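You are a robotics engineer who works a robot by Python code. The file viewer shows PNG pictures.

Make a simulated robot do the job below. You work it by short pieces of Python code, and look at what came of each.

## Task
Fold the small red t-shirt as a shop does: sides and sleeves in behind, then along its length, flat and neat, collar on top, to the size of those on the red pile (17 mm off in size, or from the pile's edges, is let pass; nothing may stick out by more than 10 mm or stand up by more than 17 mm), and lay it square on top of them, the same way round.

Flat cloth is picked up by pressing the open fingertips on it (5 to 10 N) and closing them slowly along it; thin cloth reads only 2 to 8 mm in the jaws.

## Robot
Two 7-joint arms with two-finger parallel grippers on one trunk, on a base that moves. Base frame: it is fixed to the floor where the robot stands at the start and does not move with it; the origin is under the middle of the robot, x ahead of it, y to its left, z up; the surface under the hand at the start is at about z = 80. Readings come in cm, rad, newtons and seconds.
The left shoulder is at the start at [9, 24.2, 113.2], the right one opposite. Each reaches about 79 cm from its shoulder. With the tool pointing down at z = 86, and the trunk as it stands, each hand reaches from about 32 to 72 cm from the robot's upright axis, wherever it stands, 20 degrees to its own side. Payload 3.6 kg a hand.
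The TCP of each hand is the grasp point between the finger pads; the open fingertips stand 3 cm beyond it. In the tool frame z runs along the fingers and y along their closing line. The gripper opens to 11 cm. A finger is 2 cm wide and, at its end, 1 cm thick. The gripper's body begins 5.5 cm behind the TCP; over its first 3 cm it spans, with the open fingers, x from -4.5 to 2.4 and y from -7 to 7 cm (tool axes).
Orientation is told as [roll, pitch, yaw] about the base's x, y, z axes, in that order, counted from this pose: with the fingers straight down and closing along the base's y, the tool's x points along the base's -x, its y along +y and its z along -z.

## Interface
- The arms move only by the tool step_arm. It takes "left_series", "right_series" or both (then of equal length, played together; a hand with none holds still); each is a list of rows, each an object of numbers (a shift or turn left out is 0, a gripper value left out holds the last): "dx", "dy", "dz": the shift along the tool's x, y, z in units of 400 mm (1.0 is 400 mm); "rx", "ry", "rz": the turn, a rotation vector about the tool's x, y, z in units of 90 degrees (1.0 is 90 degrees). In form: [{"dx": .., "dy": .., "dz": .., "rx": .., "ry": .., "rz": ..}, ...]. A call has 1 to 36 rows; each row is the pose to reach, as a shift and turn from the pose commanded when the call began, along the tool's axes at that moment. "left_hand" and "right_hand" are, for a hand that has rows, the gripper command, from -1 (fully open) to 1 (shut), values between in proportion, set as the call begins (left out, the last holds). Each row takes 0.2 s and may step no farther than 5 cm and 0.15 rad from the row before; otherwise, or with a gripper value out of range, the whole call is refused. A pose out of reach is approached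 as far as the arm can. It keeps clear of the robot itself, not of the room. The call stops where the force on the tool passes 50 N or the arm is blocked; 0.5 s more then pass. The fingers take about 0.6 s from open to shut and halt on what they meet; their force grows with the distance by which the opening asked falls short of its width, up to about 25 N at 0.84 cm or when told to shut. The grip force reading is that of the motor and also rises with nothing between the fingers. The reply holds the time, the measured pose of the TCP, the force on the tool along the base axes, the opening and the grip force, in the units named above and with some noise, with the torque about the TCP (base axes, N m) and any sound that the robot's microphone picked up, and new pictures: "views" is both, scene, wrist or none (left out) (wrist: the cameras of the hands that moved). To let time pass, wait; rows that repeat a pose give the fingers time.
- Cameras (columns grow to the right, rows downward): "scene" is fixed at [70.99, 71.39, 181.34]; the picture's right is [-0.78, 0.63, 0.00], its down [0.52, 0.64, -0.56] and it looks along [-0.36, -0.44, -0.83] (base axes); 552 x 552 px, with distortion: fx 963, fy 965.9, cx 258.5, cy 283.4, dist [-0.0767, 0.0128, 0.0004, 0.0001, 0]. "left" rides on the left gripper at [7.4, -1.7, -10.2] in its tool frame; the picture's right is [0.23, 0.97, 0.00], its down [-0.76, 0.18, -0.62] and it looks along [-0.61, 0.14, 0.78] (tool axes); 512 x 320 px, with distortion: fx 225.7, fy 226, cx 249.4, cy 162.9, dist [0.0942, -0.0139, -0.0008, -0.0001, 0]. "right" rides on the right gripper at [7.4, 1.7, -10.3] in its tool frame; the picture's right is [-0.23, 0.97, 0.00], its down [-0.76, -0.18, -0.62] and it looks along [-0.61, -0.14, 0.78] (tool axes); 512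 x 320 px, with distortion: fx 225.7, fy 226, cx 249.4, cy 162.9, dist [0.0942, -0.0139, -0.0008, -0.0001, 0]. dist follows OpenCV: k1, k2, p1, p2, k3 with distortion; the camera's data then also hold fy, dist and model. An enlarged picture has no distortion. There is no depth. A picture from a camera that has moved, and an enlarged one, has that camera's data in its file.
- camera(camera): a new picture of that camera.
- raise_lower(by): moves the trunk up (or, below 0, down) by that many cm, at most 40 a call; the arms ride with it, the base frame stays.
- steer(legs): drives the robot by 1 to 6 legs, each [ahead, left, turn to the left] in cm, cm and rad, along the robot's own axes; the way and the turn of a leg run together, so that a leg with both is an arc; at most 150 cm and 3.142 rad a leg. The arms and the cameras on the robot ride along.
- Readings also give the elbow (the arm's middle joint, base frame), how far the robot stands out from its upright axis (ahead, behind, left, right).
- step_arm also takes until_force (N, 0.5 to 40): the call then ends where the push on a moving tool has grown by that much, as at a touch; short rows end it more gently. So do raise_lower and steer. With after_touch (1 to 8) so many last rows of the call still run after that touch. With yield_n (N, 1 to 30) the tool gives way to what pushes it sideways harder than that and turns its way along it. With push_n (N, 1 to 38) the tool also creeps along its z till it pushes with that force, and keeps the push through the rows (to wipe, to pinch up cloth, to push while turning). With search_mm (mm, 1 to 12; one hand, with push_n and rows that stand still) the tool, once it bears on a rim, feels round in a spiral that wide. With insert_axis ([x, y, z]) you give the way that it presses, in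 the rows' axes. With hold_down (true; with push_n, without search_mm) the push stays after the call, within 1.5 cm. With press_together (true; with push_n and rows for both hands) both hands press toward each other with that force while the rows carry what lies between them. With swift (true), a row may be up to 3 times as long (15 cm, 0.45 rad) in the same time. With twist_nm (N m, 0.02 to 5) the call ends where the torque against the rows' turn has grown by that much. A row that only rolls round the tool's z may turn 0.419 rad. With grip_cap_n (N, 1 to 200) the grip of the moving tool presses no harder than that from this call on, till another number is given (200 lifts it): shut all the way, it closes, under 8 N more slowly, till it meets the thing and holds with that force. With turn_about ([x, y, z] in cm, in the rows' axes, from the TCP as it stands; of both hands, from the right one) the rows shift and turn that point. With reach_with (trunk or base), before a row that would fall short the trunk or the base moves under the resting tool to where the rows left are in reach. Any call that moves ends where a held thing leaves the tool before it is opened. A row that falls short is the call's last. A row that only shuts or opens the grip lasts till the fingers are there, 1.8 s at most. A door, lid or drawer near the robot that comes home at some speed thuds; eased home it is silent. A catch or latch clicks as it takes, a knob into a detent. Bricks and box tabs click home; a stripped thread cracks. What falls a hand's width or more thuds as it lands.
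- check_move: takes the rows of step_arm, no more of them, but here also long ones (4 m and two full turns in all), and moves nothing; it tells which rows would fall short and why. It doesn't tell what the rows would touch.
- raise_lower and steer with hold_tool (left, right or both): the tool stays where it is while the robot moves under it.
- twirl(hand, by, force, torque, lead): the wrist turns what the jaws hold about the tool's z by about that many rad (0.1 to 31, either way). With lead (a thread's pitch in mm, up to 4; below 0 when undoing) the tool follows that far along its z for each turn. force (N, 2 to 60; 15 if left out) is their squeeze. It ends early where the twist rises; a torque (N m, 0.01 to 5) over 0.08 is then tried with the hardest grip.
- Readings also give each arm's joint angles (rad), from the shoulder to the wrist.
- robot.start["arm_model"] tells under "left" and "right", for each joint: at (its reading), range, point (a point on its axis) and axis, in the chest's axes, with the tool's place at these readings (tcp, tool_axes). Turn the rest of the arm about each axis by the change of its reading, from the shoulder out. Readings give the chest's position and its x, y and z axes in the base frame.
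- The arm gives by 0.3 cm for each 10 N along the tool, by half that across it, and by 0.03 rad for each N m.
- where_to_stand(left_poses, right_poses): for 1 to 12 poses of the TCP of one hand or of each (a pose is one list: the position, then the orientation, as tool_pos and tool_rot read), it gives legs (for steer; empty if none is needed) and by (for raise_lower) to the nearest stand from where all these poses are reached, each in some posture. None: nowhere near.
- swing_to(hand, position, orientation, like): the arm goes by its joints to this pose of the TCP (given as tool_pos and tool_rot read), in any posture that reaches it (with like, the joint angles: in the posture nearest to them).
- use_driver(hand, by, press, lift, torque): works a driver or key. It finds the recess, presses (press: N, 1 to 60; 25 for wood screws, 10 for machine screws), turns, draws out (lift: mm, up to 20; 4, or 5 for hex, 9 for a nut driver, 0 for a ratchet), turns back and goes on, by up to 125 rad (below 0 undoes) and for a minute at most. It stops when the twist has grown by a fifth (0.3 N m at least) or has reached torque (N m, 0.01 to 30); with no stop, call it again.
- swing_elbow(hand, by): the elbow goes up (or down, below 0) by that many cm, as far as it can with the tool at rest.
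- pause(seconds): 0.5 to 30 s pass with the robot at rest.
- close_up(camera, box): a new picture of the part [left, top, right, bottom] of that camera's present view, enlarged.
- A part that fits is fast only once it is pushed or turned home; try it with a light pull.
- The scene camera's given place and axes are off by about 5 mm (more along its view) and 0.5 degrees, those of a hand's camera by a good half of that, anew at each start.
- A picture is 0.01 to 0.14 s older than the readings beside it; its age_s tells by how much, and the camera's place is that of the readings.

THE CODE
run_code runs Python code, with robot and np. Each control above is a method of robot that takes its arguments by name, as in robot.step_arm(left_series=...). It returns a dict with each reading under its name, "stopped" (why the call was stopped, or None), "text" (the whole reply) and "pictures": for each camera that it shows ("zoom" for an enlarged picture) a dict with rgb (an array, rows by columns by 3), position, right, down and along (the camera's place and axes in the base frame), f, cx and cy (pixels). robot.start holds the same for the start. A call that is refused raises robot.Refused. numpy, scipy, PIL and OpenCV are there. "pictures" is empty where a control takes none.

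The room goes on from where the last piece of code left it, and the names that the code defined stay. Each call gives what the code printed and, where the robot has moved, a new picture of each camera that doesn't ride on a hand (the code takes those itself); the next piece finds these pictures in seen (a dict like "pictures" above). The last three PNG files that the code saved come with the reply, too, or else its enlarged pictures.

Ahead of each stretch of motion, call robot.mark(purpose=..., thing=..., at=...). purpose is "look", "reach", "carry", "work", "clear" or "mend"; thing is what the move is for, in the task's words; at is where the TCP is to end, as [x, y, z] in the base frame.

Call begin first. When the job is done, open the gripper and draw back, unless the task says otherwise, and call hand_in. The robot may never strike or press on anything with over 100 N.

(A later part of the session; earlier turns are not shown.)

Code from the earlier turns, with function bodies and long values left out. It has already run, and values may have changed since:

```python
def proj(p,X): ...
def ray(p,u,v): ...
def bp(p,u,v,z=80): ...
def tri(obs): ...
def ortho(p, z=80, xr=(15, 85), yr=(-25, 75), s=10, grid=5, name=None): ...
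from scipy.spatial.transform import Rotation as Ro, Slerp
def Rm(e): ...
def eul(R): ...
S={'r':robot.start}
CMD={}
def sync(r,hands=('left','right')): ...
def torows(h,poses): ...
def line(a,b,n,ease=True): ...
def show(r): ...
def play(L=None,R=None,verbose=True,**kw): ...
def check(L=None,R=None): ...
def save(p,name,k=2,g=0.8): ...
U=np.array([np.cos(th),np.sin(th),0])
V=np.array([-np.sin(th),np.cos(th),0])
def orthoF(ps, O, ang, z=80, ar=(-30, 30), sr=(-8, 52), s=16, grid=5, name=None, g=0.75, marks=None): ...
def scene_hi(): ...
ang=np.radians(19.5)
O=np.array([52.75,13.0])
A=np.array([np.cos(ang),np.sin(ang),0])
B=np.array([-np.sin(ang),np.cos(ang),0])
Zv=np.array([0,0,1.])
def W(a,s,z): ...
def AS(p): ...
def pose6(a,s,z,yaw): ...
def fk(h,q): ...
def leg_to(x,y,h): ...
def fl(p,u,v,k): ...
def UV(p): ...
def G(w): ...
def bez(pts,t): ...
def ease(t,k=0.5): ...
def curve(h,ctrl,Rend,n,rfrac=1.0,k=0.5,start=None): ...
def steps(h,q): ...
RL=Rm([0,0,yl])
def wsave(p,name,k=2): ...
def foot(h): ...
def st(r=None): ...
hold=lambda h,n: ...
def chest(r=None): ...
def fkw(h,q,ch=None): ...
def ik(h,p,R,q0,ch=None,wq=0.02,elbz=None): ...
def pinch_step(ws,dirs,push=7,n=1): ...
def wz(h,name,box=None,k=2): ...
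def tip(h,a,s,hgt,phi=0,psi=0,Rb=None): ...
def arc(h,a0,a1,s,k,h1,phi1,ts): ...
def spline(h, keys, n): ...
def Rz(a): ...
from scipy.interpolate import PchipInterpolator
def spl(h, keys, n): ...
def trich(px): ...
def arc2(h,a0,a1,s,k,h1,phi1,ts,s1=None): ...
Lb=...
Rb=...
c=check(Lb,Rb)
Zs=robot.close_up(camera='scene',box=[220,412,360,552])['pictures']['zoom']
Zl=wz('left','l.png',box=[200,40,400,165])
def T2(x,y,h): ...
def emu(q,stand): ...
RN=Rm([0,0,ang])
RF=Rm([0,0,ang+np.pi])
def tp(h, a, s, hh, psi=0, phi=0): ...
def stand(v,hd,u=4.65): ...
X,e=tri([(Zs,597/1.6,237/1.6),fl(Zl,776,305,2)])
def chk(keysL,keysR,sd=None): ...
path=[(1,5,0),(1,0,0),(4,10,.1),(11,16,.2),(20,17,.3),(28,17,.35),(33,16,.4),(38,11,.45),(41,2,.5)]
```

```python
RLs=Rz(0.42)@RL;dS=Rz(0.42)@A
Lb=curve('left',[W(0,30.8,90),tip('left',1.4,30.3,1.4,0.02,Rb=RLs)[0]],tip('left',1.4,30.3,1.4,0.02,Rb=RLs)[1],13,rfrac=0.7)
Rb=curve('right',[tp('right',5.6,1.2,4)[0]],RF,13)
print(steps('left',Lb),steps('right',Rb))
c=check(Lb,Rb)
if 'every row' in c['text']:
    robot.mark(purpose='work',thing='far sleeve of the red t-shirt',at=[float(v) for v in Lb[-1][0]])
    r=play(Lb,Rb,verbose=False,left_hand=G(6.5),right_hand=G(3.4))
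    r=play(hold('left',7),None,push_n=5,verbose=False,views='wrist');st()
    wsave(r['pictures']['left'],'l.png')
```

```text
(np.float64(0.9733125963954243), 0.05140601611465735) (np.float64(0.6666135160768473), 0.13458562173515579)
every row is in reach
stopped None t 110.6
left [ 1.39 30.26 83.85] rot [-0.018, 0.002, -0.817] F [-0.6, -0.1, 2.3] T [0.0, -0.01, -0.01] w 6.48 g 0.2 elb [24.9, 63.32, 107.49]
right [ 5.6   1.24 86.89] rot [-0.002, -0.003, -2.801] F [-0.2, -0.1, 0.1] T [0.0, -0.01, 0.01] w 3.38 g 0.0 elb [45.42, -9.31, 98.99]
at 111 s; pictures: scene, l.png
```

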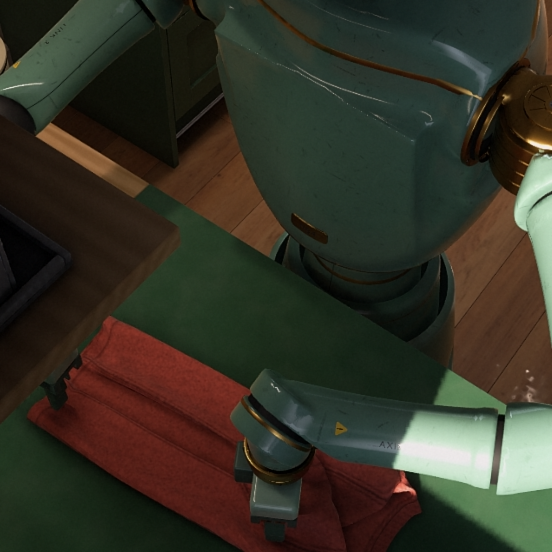

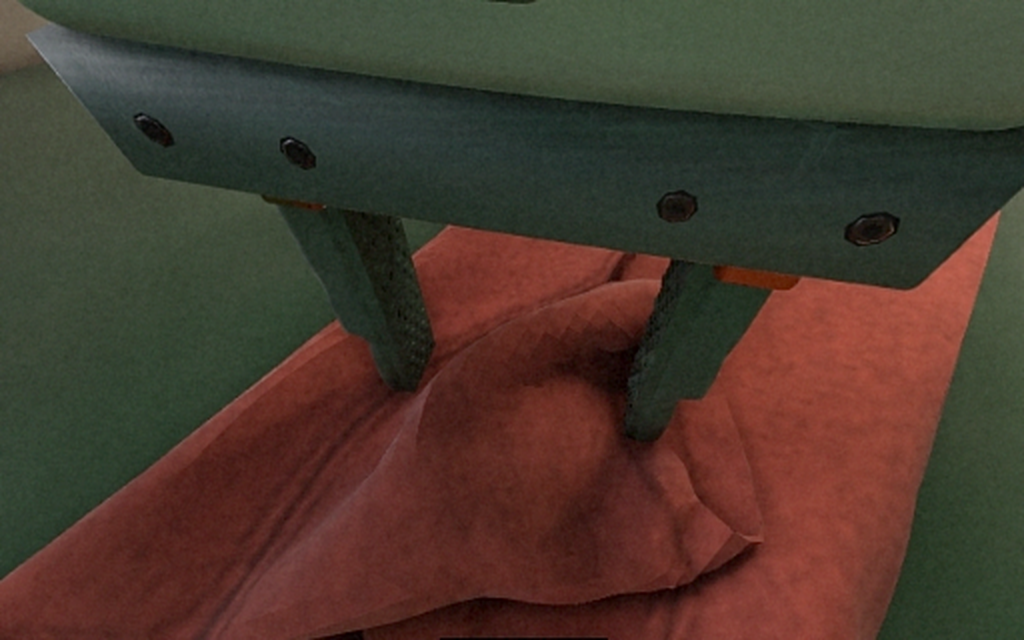

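```python
for w in (7.3,8.1,8.9):
    p,Rr=CMD['left'];d=-(w-S['r']['left_width'])/2*dS
    r=play([(p+d,Rr)],None,push_n=4,left_hand=G(w),verbose=False)
st();wsave(robot.camera(camera='left')['pictures']['left'],'l.png')
p=robot.close_up(camera='scene',box=[200,392,360,552])['pictures']['zoom'];save(p,'z.png',k=1.6,g=0.6)
```

```text
stopped None t 112.9
left [ 0.29 29.8  83.74] rot [-0.014, 0.003, -0.817] F [1.7, 2.1, 4.5] T [-0.03, -0.02, -0.01] w 8.93 g 0.0 elb [24.92, 63.18, 107.49]
right [ 5.61  1.25 86.89] rot [-0.002, -0.003, -2.801] F [-0.2, -0.2, 0.0] T [0.02, -0.02, 0.01] w 3.38 g 0.0 elb [45.42, -9.31, 98.99]
at 113 s; pictures: scene, l.png, z.png
```

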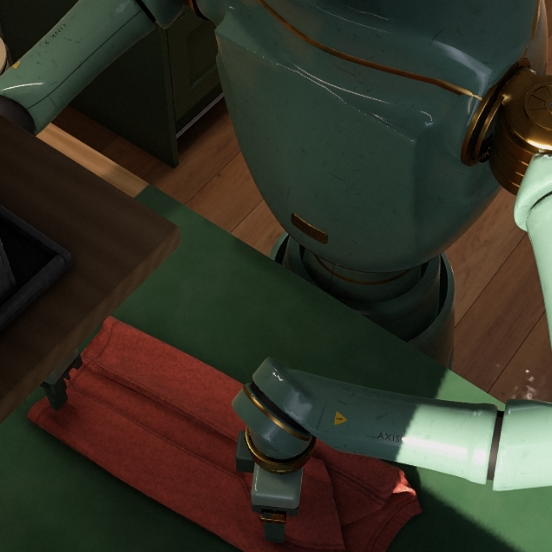

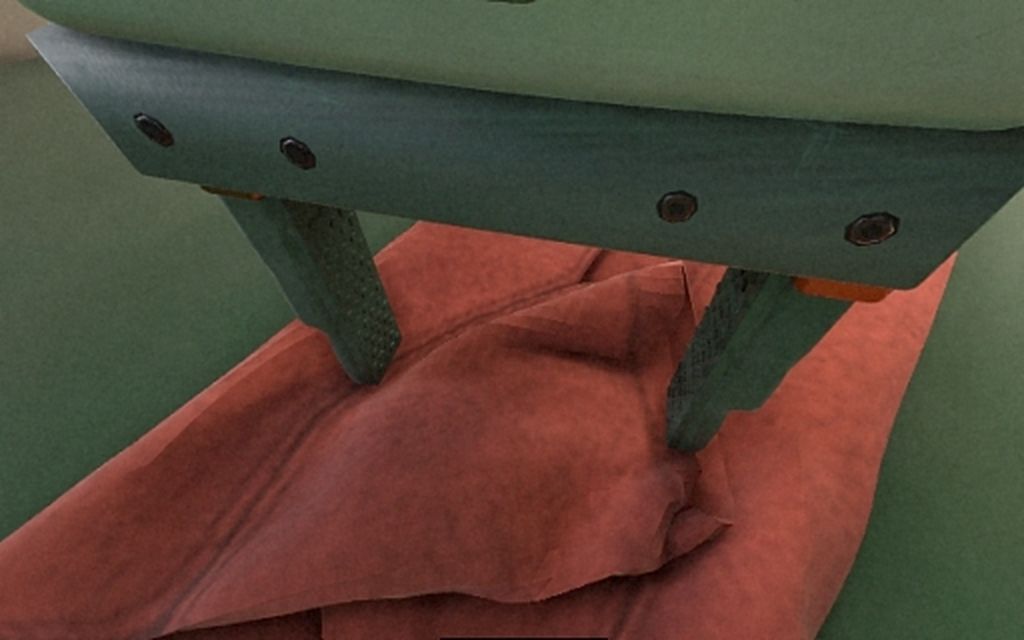

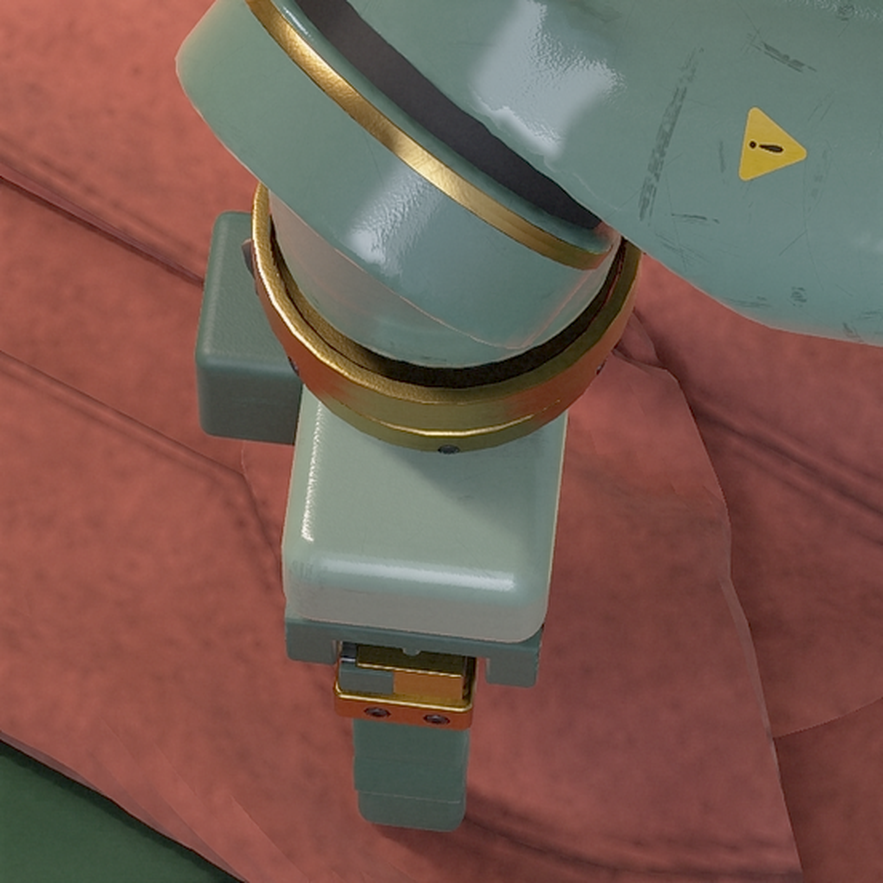

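```python
Lb=curve('left',[W(0,30,93),W(-8,14,93),tp('left',-6.0,1.4,4)[0]],RN,16)
print(steps('left',Lb));c=check(Lb)
robot.mark(purpose='reach',thing='hem of the red t-shirt',at=[float(v) for v in Lb[-1][0]])
r=play(Lb[:3],None,verbose=False)
r=play(Lb[3:],None,verbose=False,left_hand=G(3.4));st()
Pw={h:robot.camera(camera=h)['pictures'][h] for h in ('left','right')}
orthoF(Pw['left'],O,ang,z=80.6,ar=(-13,11),sr=(-6,14),s=30,grid=2,name='a.png',marks=[AS(f)[:2] for f in foot('left')])
orthoF(Pw['right'],O,ang,z=80.2,ar=(-13,11),sr=(-6,14),s=30,grid=2,name='b.png',marks=[AS(f)[:2] for f in foot('right')])
SC=scene_hi();orthoF(SC,O,ang,z=80.5,name='c.png',ar=(-15,20),s=18);
```

```text
(np.float64(2.984698131775665), 0.08044952131447189)
every row is in reach
stopped None t 117.0
left [-5.96  1.3  87.17] rot [0.007, 0.007, 0.34] F [0.2, 0.0, 0.2] T [-0.01, 0.01, 0.0] w 3.43 g 0.1 elb [37.41, 38.51, 113.38]
right [ 5.61  1.24 86.89] rot [-0.002, -0.003, -2.801] F [0.0, -0.5, 0.1] T [0.05, 0.0, 0.02] w 3.38 g 0.2 elb [45.42, -9.31, 98.99]
at 117 s; pictures: scene, a.png, b.png, c.png
```

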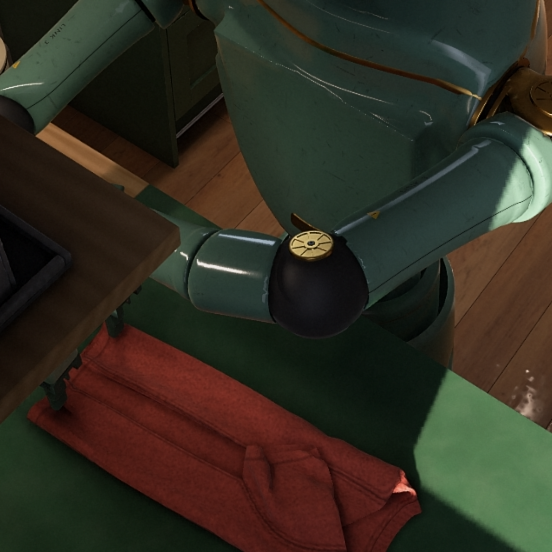

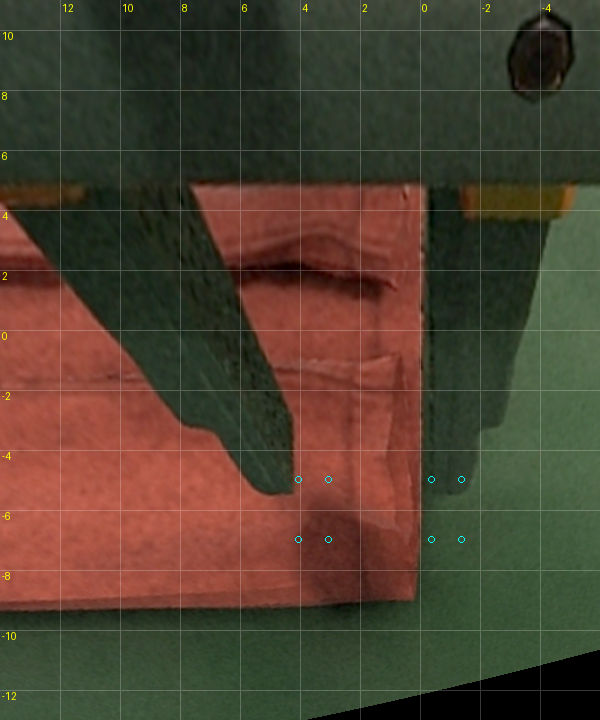

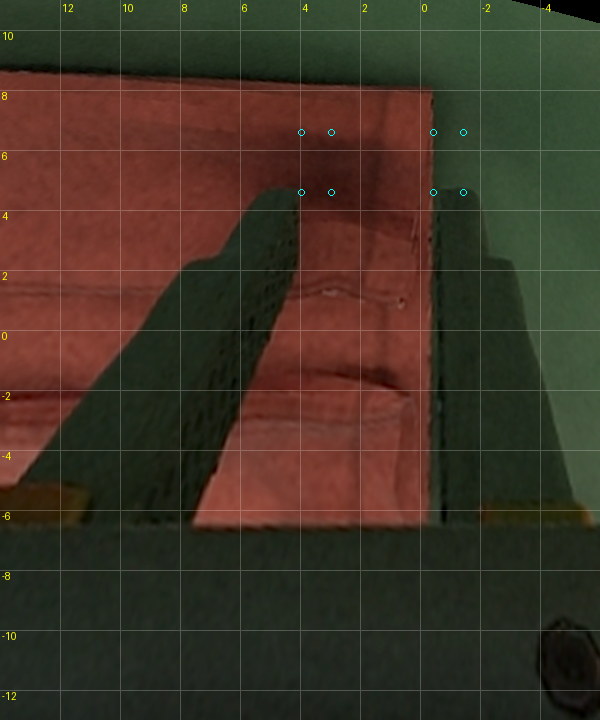

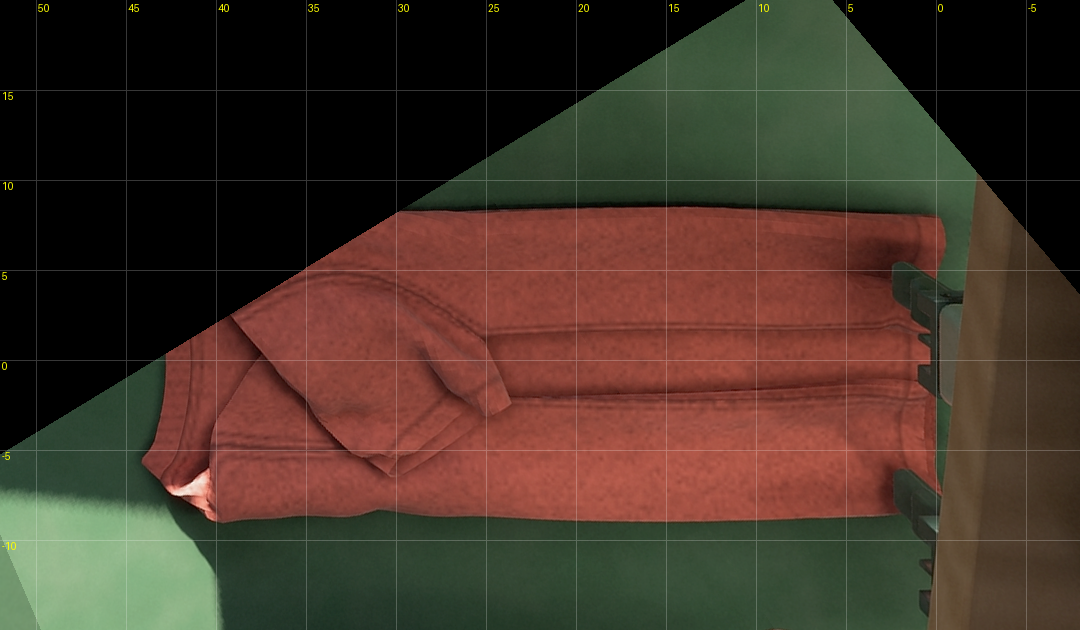

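```python
L=line(CMD['left'],tp('left',-6.0,1.45,1.1,-0.06),4)
R=line(CMD['right'],tp('right',5.5,1.0,1.1,-0.06),4)
robot.mark(purpose='reach',thing='hem of the red t-shirt',at=[float(v) for v in tp('left',-6.0,1.45,0.1)[0]])
r=play(L,R,verbose=False)
r=play(hold('left',8),hold('right',8),push_n=7,verbose=False);st()
def sweep(w,dirv,dpsi,k=1.0,n=1,push=7,wmin=0.5):
    # outer finger sweeps along dirv; hand tips by dpsi so that it stays on the mat
    q={};kw={}
    for h in ('left','right'):
        w0=S['r'][h+'_width'];p,Rr=CMD[h];t=p+3*Rr[:,2]
        Rn=Ro.from_rotvec(np.cross(dirv,Zv)*dpsi).as_matrix()@Rr
        q[h]=[(t+dirv*k*(w0-max(w,wmin))/2-3*Rn[:,2],Rn)]*n;kw[h+'_hand']=G(w) if w>0 else 1.0
    return play(q['left'],q['right'],push_n=push,verbose=False,**kw)
print((Ro.from_rotvec(np.cross(B,Zv)*0.1).as_matrix()@(-B))[2])
robot.mark(purpose='work',thing='hem of the red t-shirt',at=[float(v) for v in tp('left',-6.0,3,0.1)[0]])
r=sweep(2.7,B,0.012,1.5);r=sweep(2.0,B,0.018,1.1);st()
wz('left','l.png');wz('right','r.png');
```

```text
stopped None t 120.1
left [-6.01  1.28 83.32] rot [0.063, 0.0, 0.339] F [0.5, 0.6, 7.1] T [0.11, 0.02, -0.02] w 3.43 g 0.1 elb [37.49, 36.88, 111.2]
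right [ 5.45  0.92 82.91] rot [-0.067, 0.002, -2.8] F [-0.8, -1.6, 7.2] T [0.09, 0.07, 0.05] w 3.38 g 0.1 elb [43.79, -9.89, 95.69]
-0.09983341664682817
stopped None t 122.0
left [-6.01  1.94 83.35] rot [0.087, 0.004, 0.338] F [0.1, -1.6, 6.2] T [0.03, 0.01, -0.01] w 1.87 g 0.1 elb [37.49, 37.09, 111.4]
right [ 5.48  1.52 82.93] rot [-0.091, 0.005, -2.801] F [0.9, -3.3, 7.0] T [-0.02, 0.0, 0.02] w 1.9 g 0.0 elb [43.7, -9.8, 95.51]
at 122 s; pictures: scene, l.png, r.png
```

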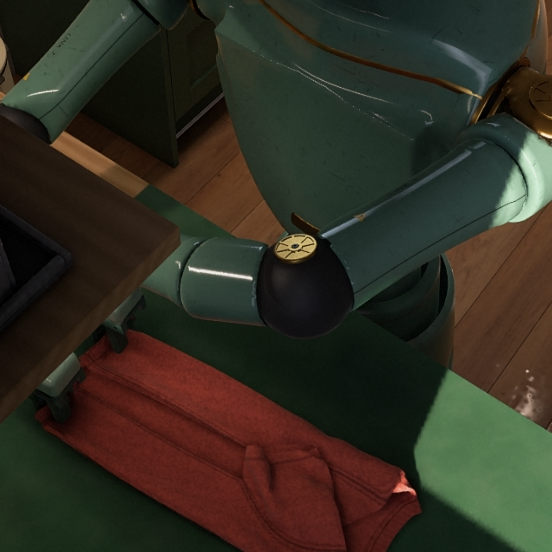

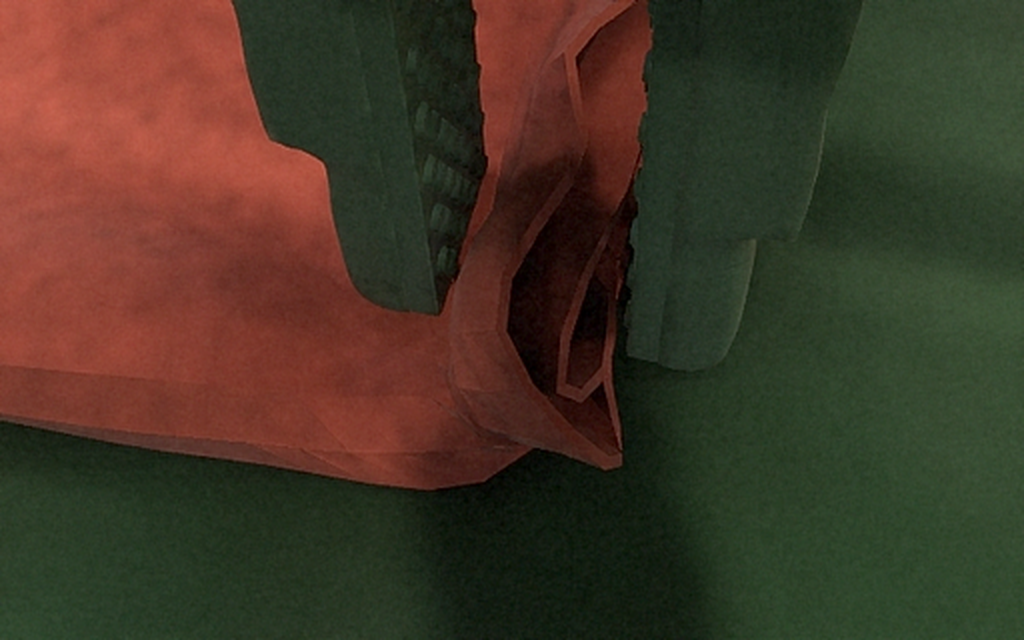

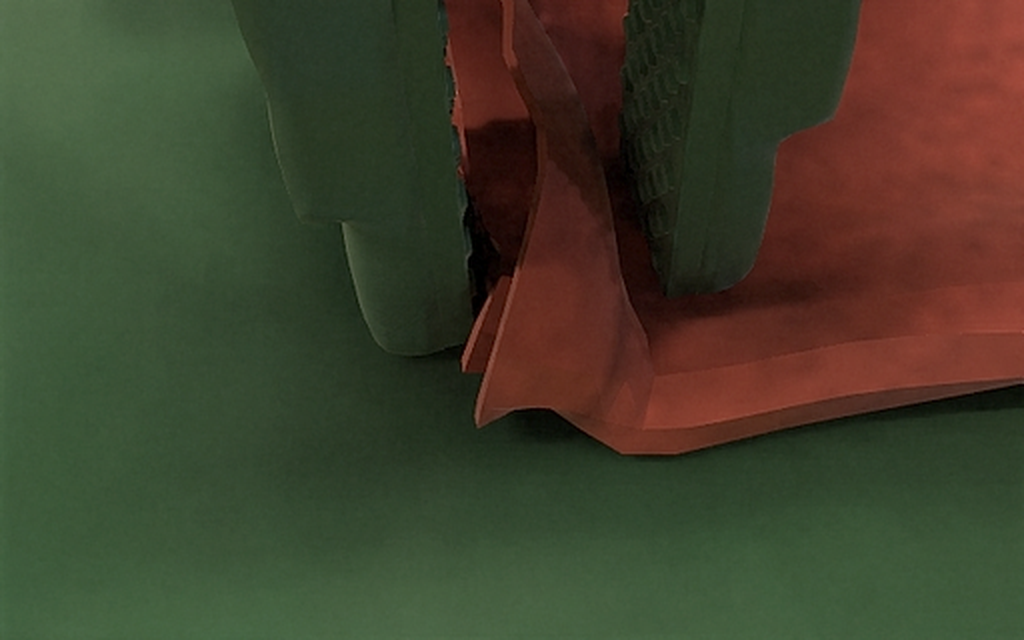

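```python
r=sweep(1.3,B,0.025);r=sweep(0,B,0.02,n=4);st()
wz('left','l.png');wz('right','r.png');
```

```text
stopped None t 124.2
left [-6.02  2.38 83.31] rot [0.133, 0.002, 0.346] F [1.9, -4.0, 8.7] T [-0.1, -0.05, -0.01] w 0.6 g 10.9 elb [37.5, 36.5, 111.72]
right [ 5.49  2.03 82.94] rot [-0.133, 0.003, -2.806] F [1.0, -2.3, 5.5] T [-0.02, -0.03, -0.01] w 0.46 g 25.0 elb [43.5, -9.71, 95.2]
at 124 s; pictures: scene, l.png, r.png
```

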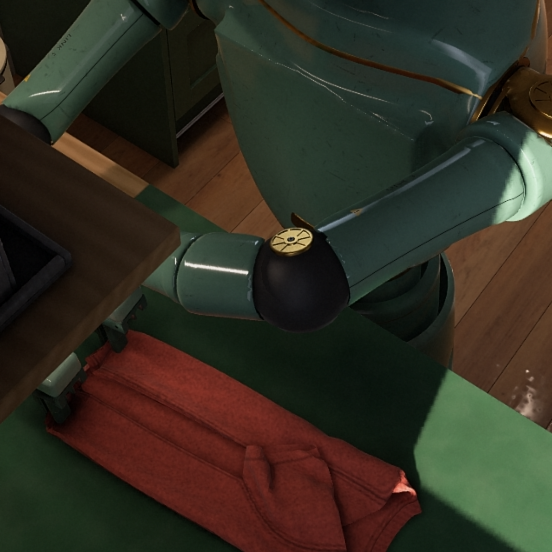

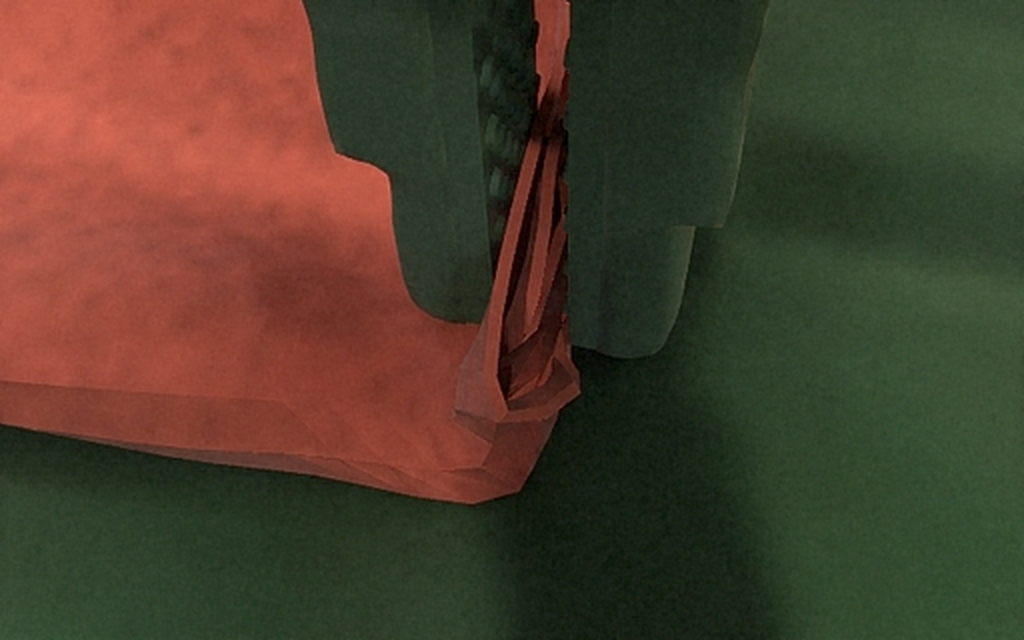

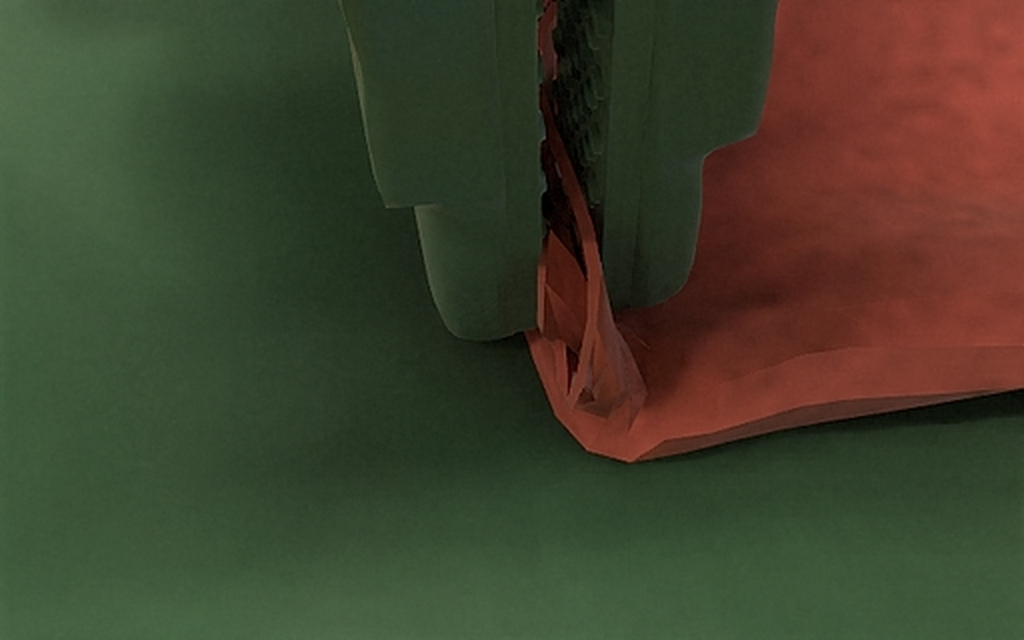

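```python
def spl2(h,keys,n):
    K=np.array(keys,float);f=PchipInterpolator(np.linspace(0,1,len(K)),K)
    return [tp(h,*f(i/n)) for i in range(1,n+1)]
kk=[(0,0.0,-.133),(0.8,4,-.05),(3.0,8.8,.08),(5.6,12.3,.2)]
L=spl2('left',[(-6.0,2.78+d,hh,ps) for d,hh,ps in kk],10)
R=spl2('right',[(5.6,2.43+d,hh+0.05,ps) for d,hh,ps in kk],10)
kk2=[(9,9,.3),(11.6,2,.4)]
c=check(L+[tp('left',-6,2.78+d,hh,ps) for d,hh,ps in kk2],R+[tp('right',5.6,2.43+d,hh,ps) for d,hh,ps in kk2])
if 'every row' in c['text']:
    robot.mark(purpose='work',thing='hem of the red t-shirt',at=[float(v) for v in tp('left',-6,40,2,.4)[0]])
    r=play(L,R,verbose=False,views='wrist');st()
    Pw=r['pictures'];wsave(Pw['left'],'l.png');wsave(Pw['right'],'r.png')
```

```text
every row is in reach
stopped None t 126.8
left [-5.94  9.11 95.44] rot [-0.194, 0.004, 0.333] F [-0.1, -0.4, -0.1] T [0.1, -0.02, -0.01] w 0.48 g 24.4 elb [34.2, 50.51, 117.61]
right [ 5.62  8.79 95.01] rot [0.193, -0.004, -2.798] F [-0.2, -0.7, -0.1] T [0.12, -0.01, 0.0] w 0.43 g 25.3 elb [46.62, -1.0, 109.4]
at 127 s; pictures: scene, l.png, r.png
```

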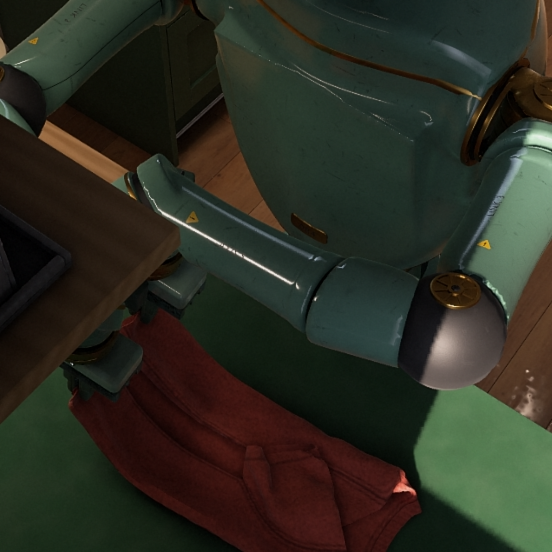

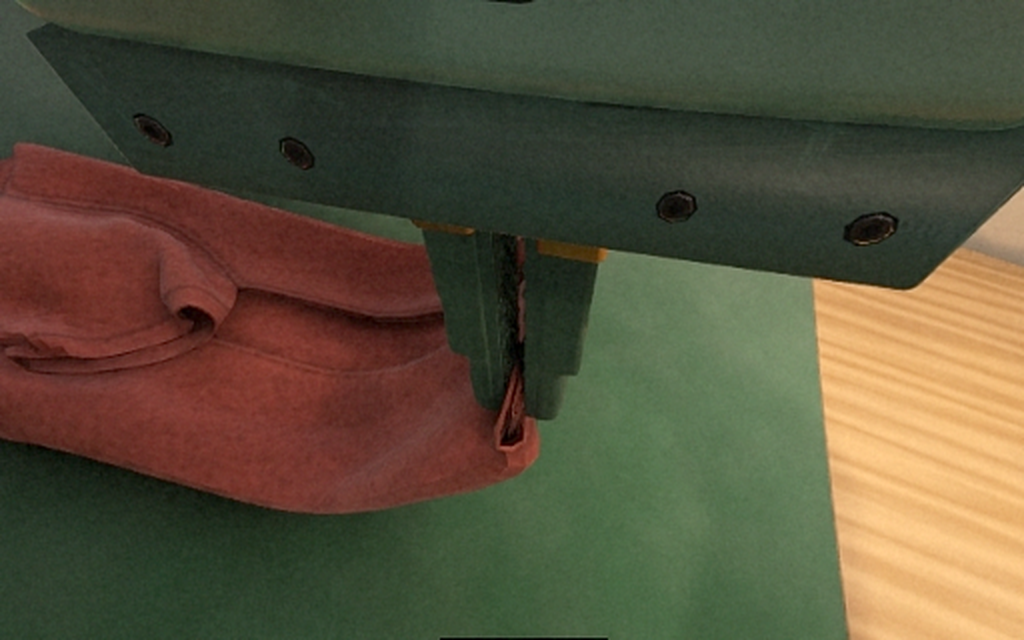

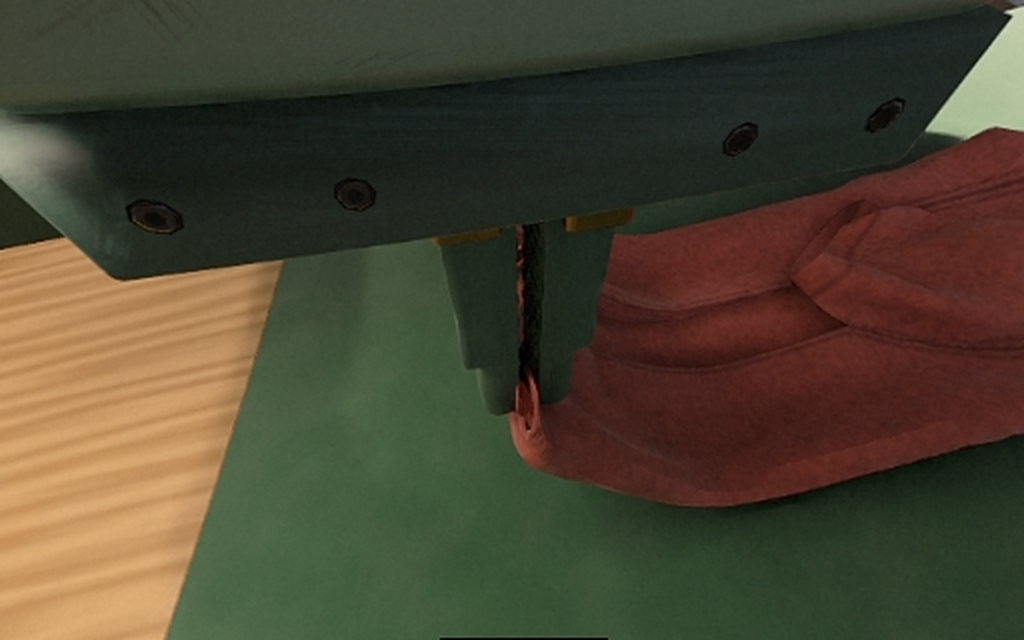

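```python
x,y,h=S['r']['robot x, y, heading']
lg=leg_to(x+24.5*B[0],y+24.5*B[1],h);print(lg)
r=robot.steer(legs=[lg]);S['r']=r;sync(r);st();print(r['robot x, y, heading'])
Pw={h:robot.camera(camera=h)['pictures'][h] for h in ('left','right')}
wsave(Pw['left'],'l.png');wsave(Pw['right'],'r.png')
SC=scene_hi();orthoF(SC,O,ang,z=80.5,name='c.png',ar=(-15,20),s=18);
```

```text
[-3.3056973167231245, 24.275962704910583, 0.0]
stopped None t 129.4
left [-6.   33.58 95.4 ] rot [-0.192, 0.005, 0.333] F [0.2, -0.3, 0.4] T [0.07, 0.02, -0.01] w 0.48 g 24.4 elb [26.01, 73.5, 117.6]
right [ 5.53 33.21 94.97] rot [0.191, -0.004, -2.798] F [-0.1, -0.9, 0.2] T [0.13, 0.0, 0.01] w 0.43 g 25.8 elb [38.3, 21.99, 109.29]
[-7.02, 36.0, 0.211]
at 131 s; pictures: scene, l.png, r.png, c.png
```

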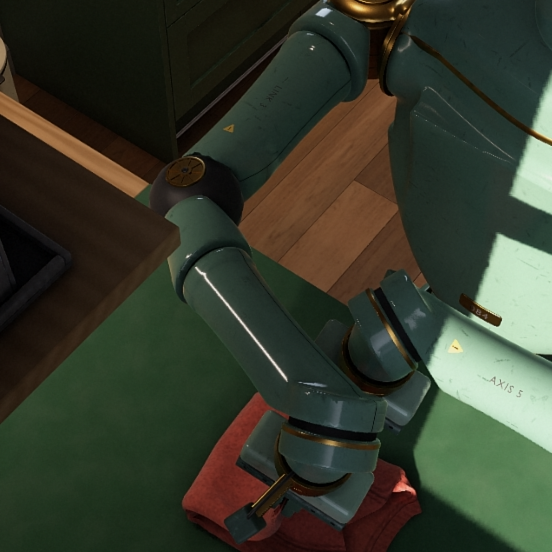

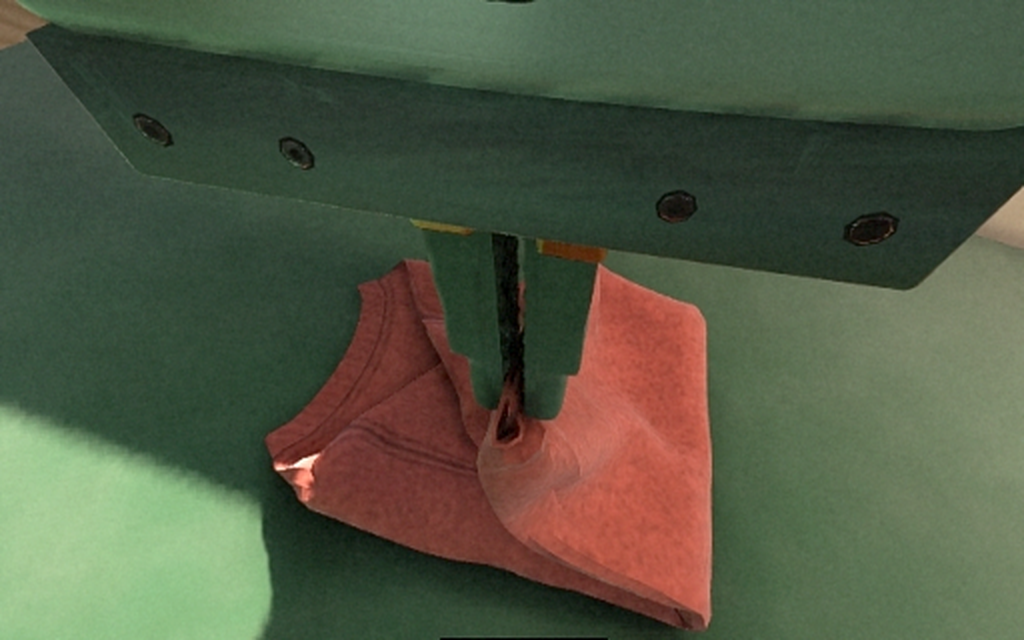

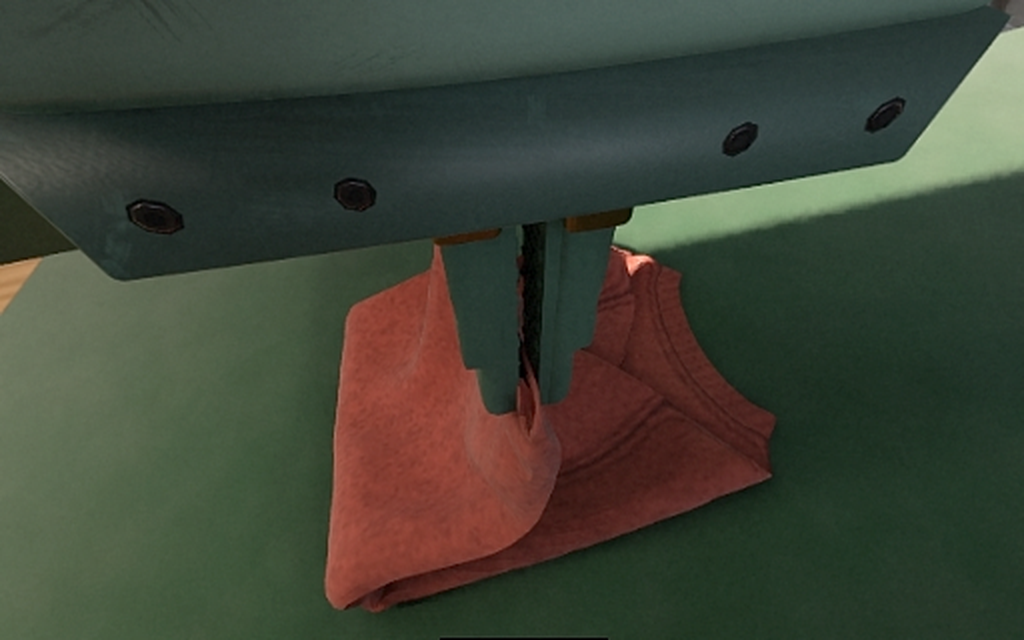

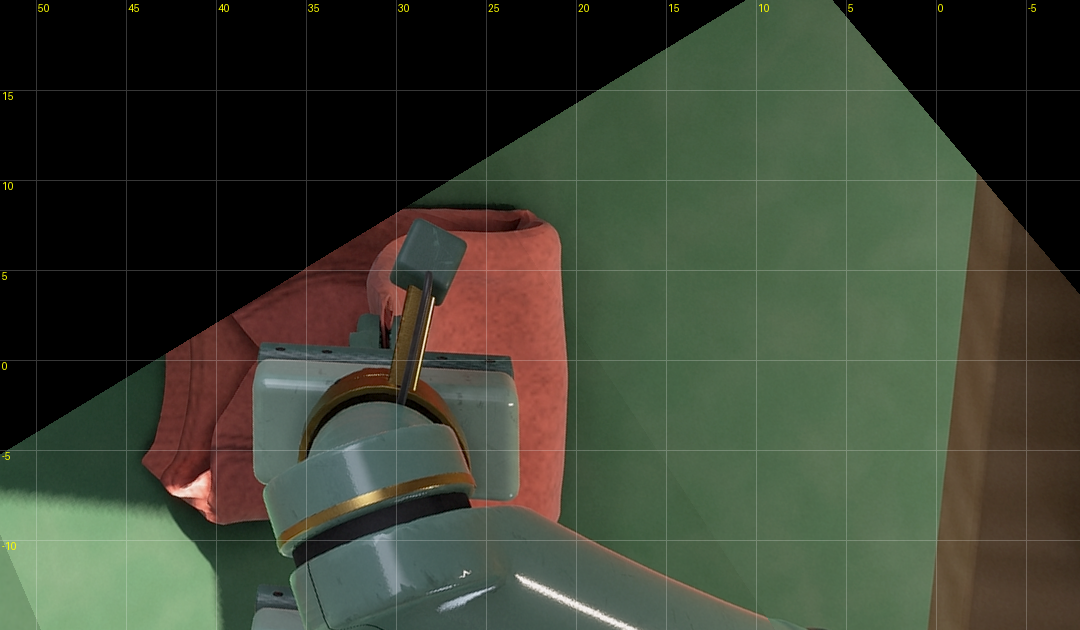

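```python
L=spl2('left',[(-6.0,33.0,12.2,.2),(-6.05,36.3,9.2,.28),(-6.1,38.6,5.6,.35),(-6.1,39.4,2.6,.4)],11)
R=spl2('right',[(5.53,32.65,12.2,.2),(5.6,35.95,9.2,.28),(5.65,38.25,5.6,.35),(5.7,39.05,2.6,.4)],11)
c=check(L,R)
if 'every row' in c['text']:
    r=play(L,R,verbose=False,views='wrist');st()
    Pw=r['pictures'];wsave(Pw['left'],'l.png');wsave(Pw['right'],'r.png')
    SC=scene_hi();orthoF(SC,O,ang,z=81.2,name='c.png',ar=(-15,15),sr=(10,52),s=22,grid=2);
```

```text
every row is in reach
stopped None t 133.2
left [-6.14 40.62 85.77] rot [-0.401, -0.002, 0.341] F [0.3, 0.0, 0.4] T [0.04, 0.0, -0.01] w 0.46 g 25.0 elb [20.69, 82.79, 108.3]
right [ 5.67 40.3  85.29] rot [0.402, 0.004, -2.803] F [-0.9, -1.3, 0.4] T [0.2, -0.06, 0.05] w 0.41 g 24.8 elb [32.72, 32.51, 104.61]
at 133 s; pictures: scene, l.png, r.png, c.png
```

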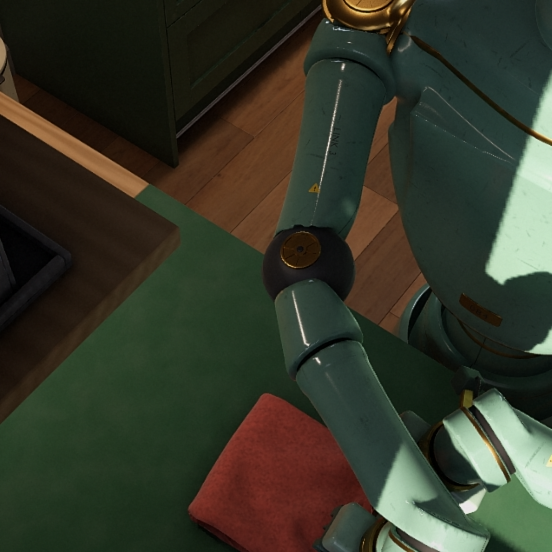

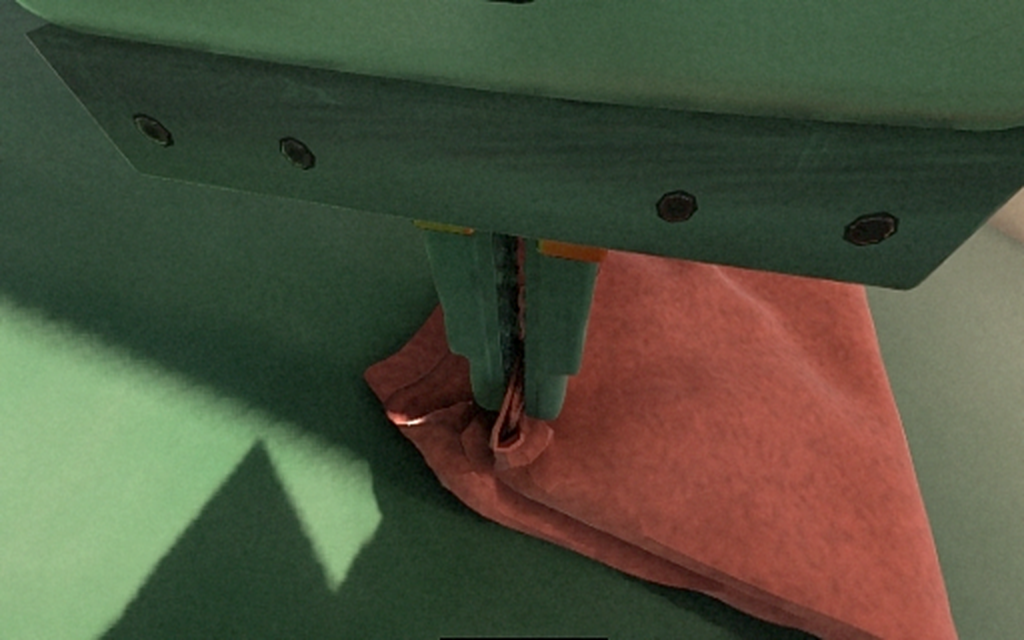

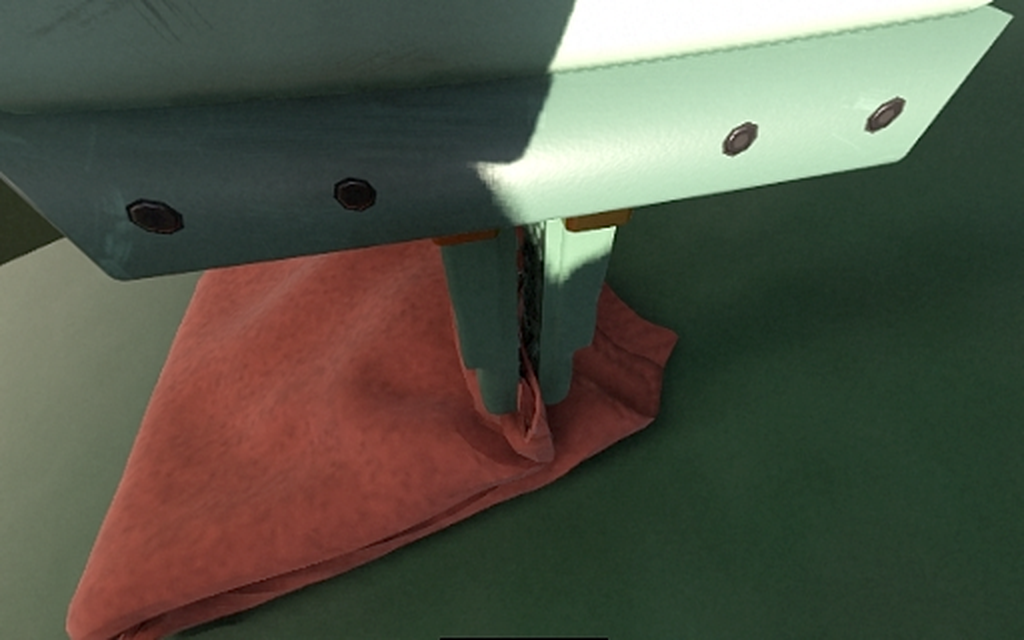

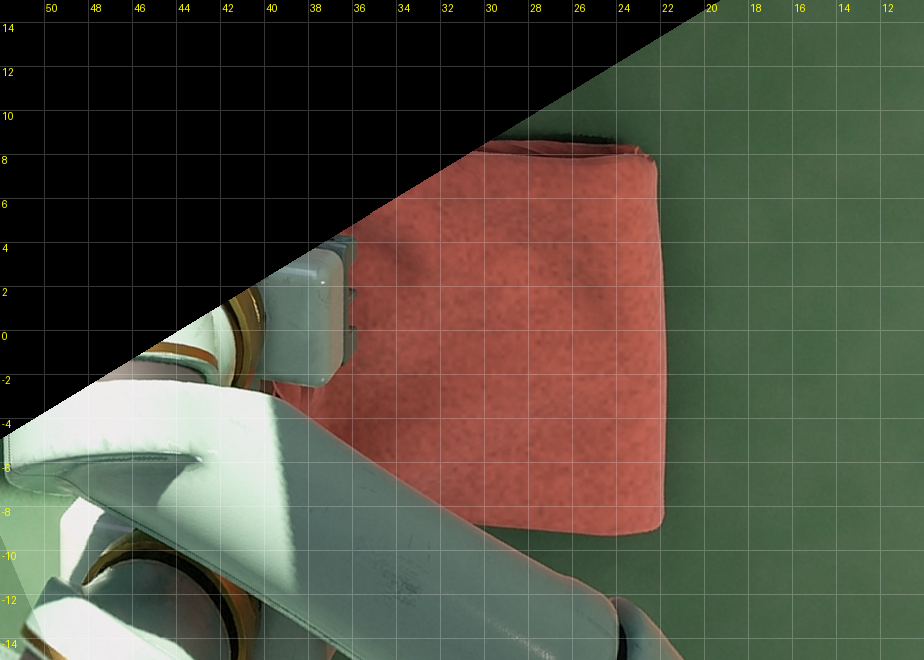

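```python
robot.mark(purpose='clear',thing='hem of the red t-shirt',at=[float(v) for v in tp('left',-6,43,6,.1)[0]])
L=spl2('left',[(-6.1,39.4,2.6,.4),(-6.1,40.2,2.6,.36)],2)+spl2('left',[(-6.1,40.2,2.6,.36),(-6.1,42.5,2.6,.26),(-6.1,44.2,3.2,.17),(-6.1,44.0,6.5,.05)],8)
R=spl2('right',[(5.7,39.05,2.6,.4),(5.7,39.85,2.6,.36)],2)+spl2('right',[(5.7,39.85,2.6,.36),(5.7,42.2,2.6,.26),(5.7,43.9,3.2,.17),(5.7,43.7,6.5,.05)],8)
c=check(L,R)
if 'every row' in c['text']:
    r=play(L,R,verbose=False,views='wrist',left_hand=G(2.4),right_hand=G(2.4));st()
    Pw=r['pictures'];wsave(Pw['left'],'l.png');wsave(Pw['right'],'r.png')
```

```text
every row is in reach
stopped None t 135.7
left [-6.13 44.22 89.91] rot [-0.056, -0.002, 0.341] F [-0.2, 0.0, 0.3] T [-0.01, -0.03, 0.0] w 2.35 g 0.0 elb [22.5, 80.21, 115.59]
right [ 5.75 43.95 89.38] rot [0.052, 0.0, -2.803] F [-0.2, -0.2, 0.2] T [0.02, -0.03, 0.0] w 2.4 g 0.0 elb [34.6, 29.67, 105.2]
at 136 s; pictures: scene, l.png, r.png
```

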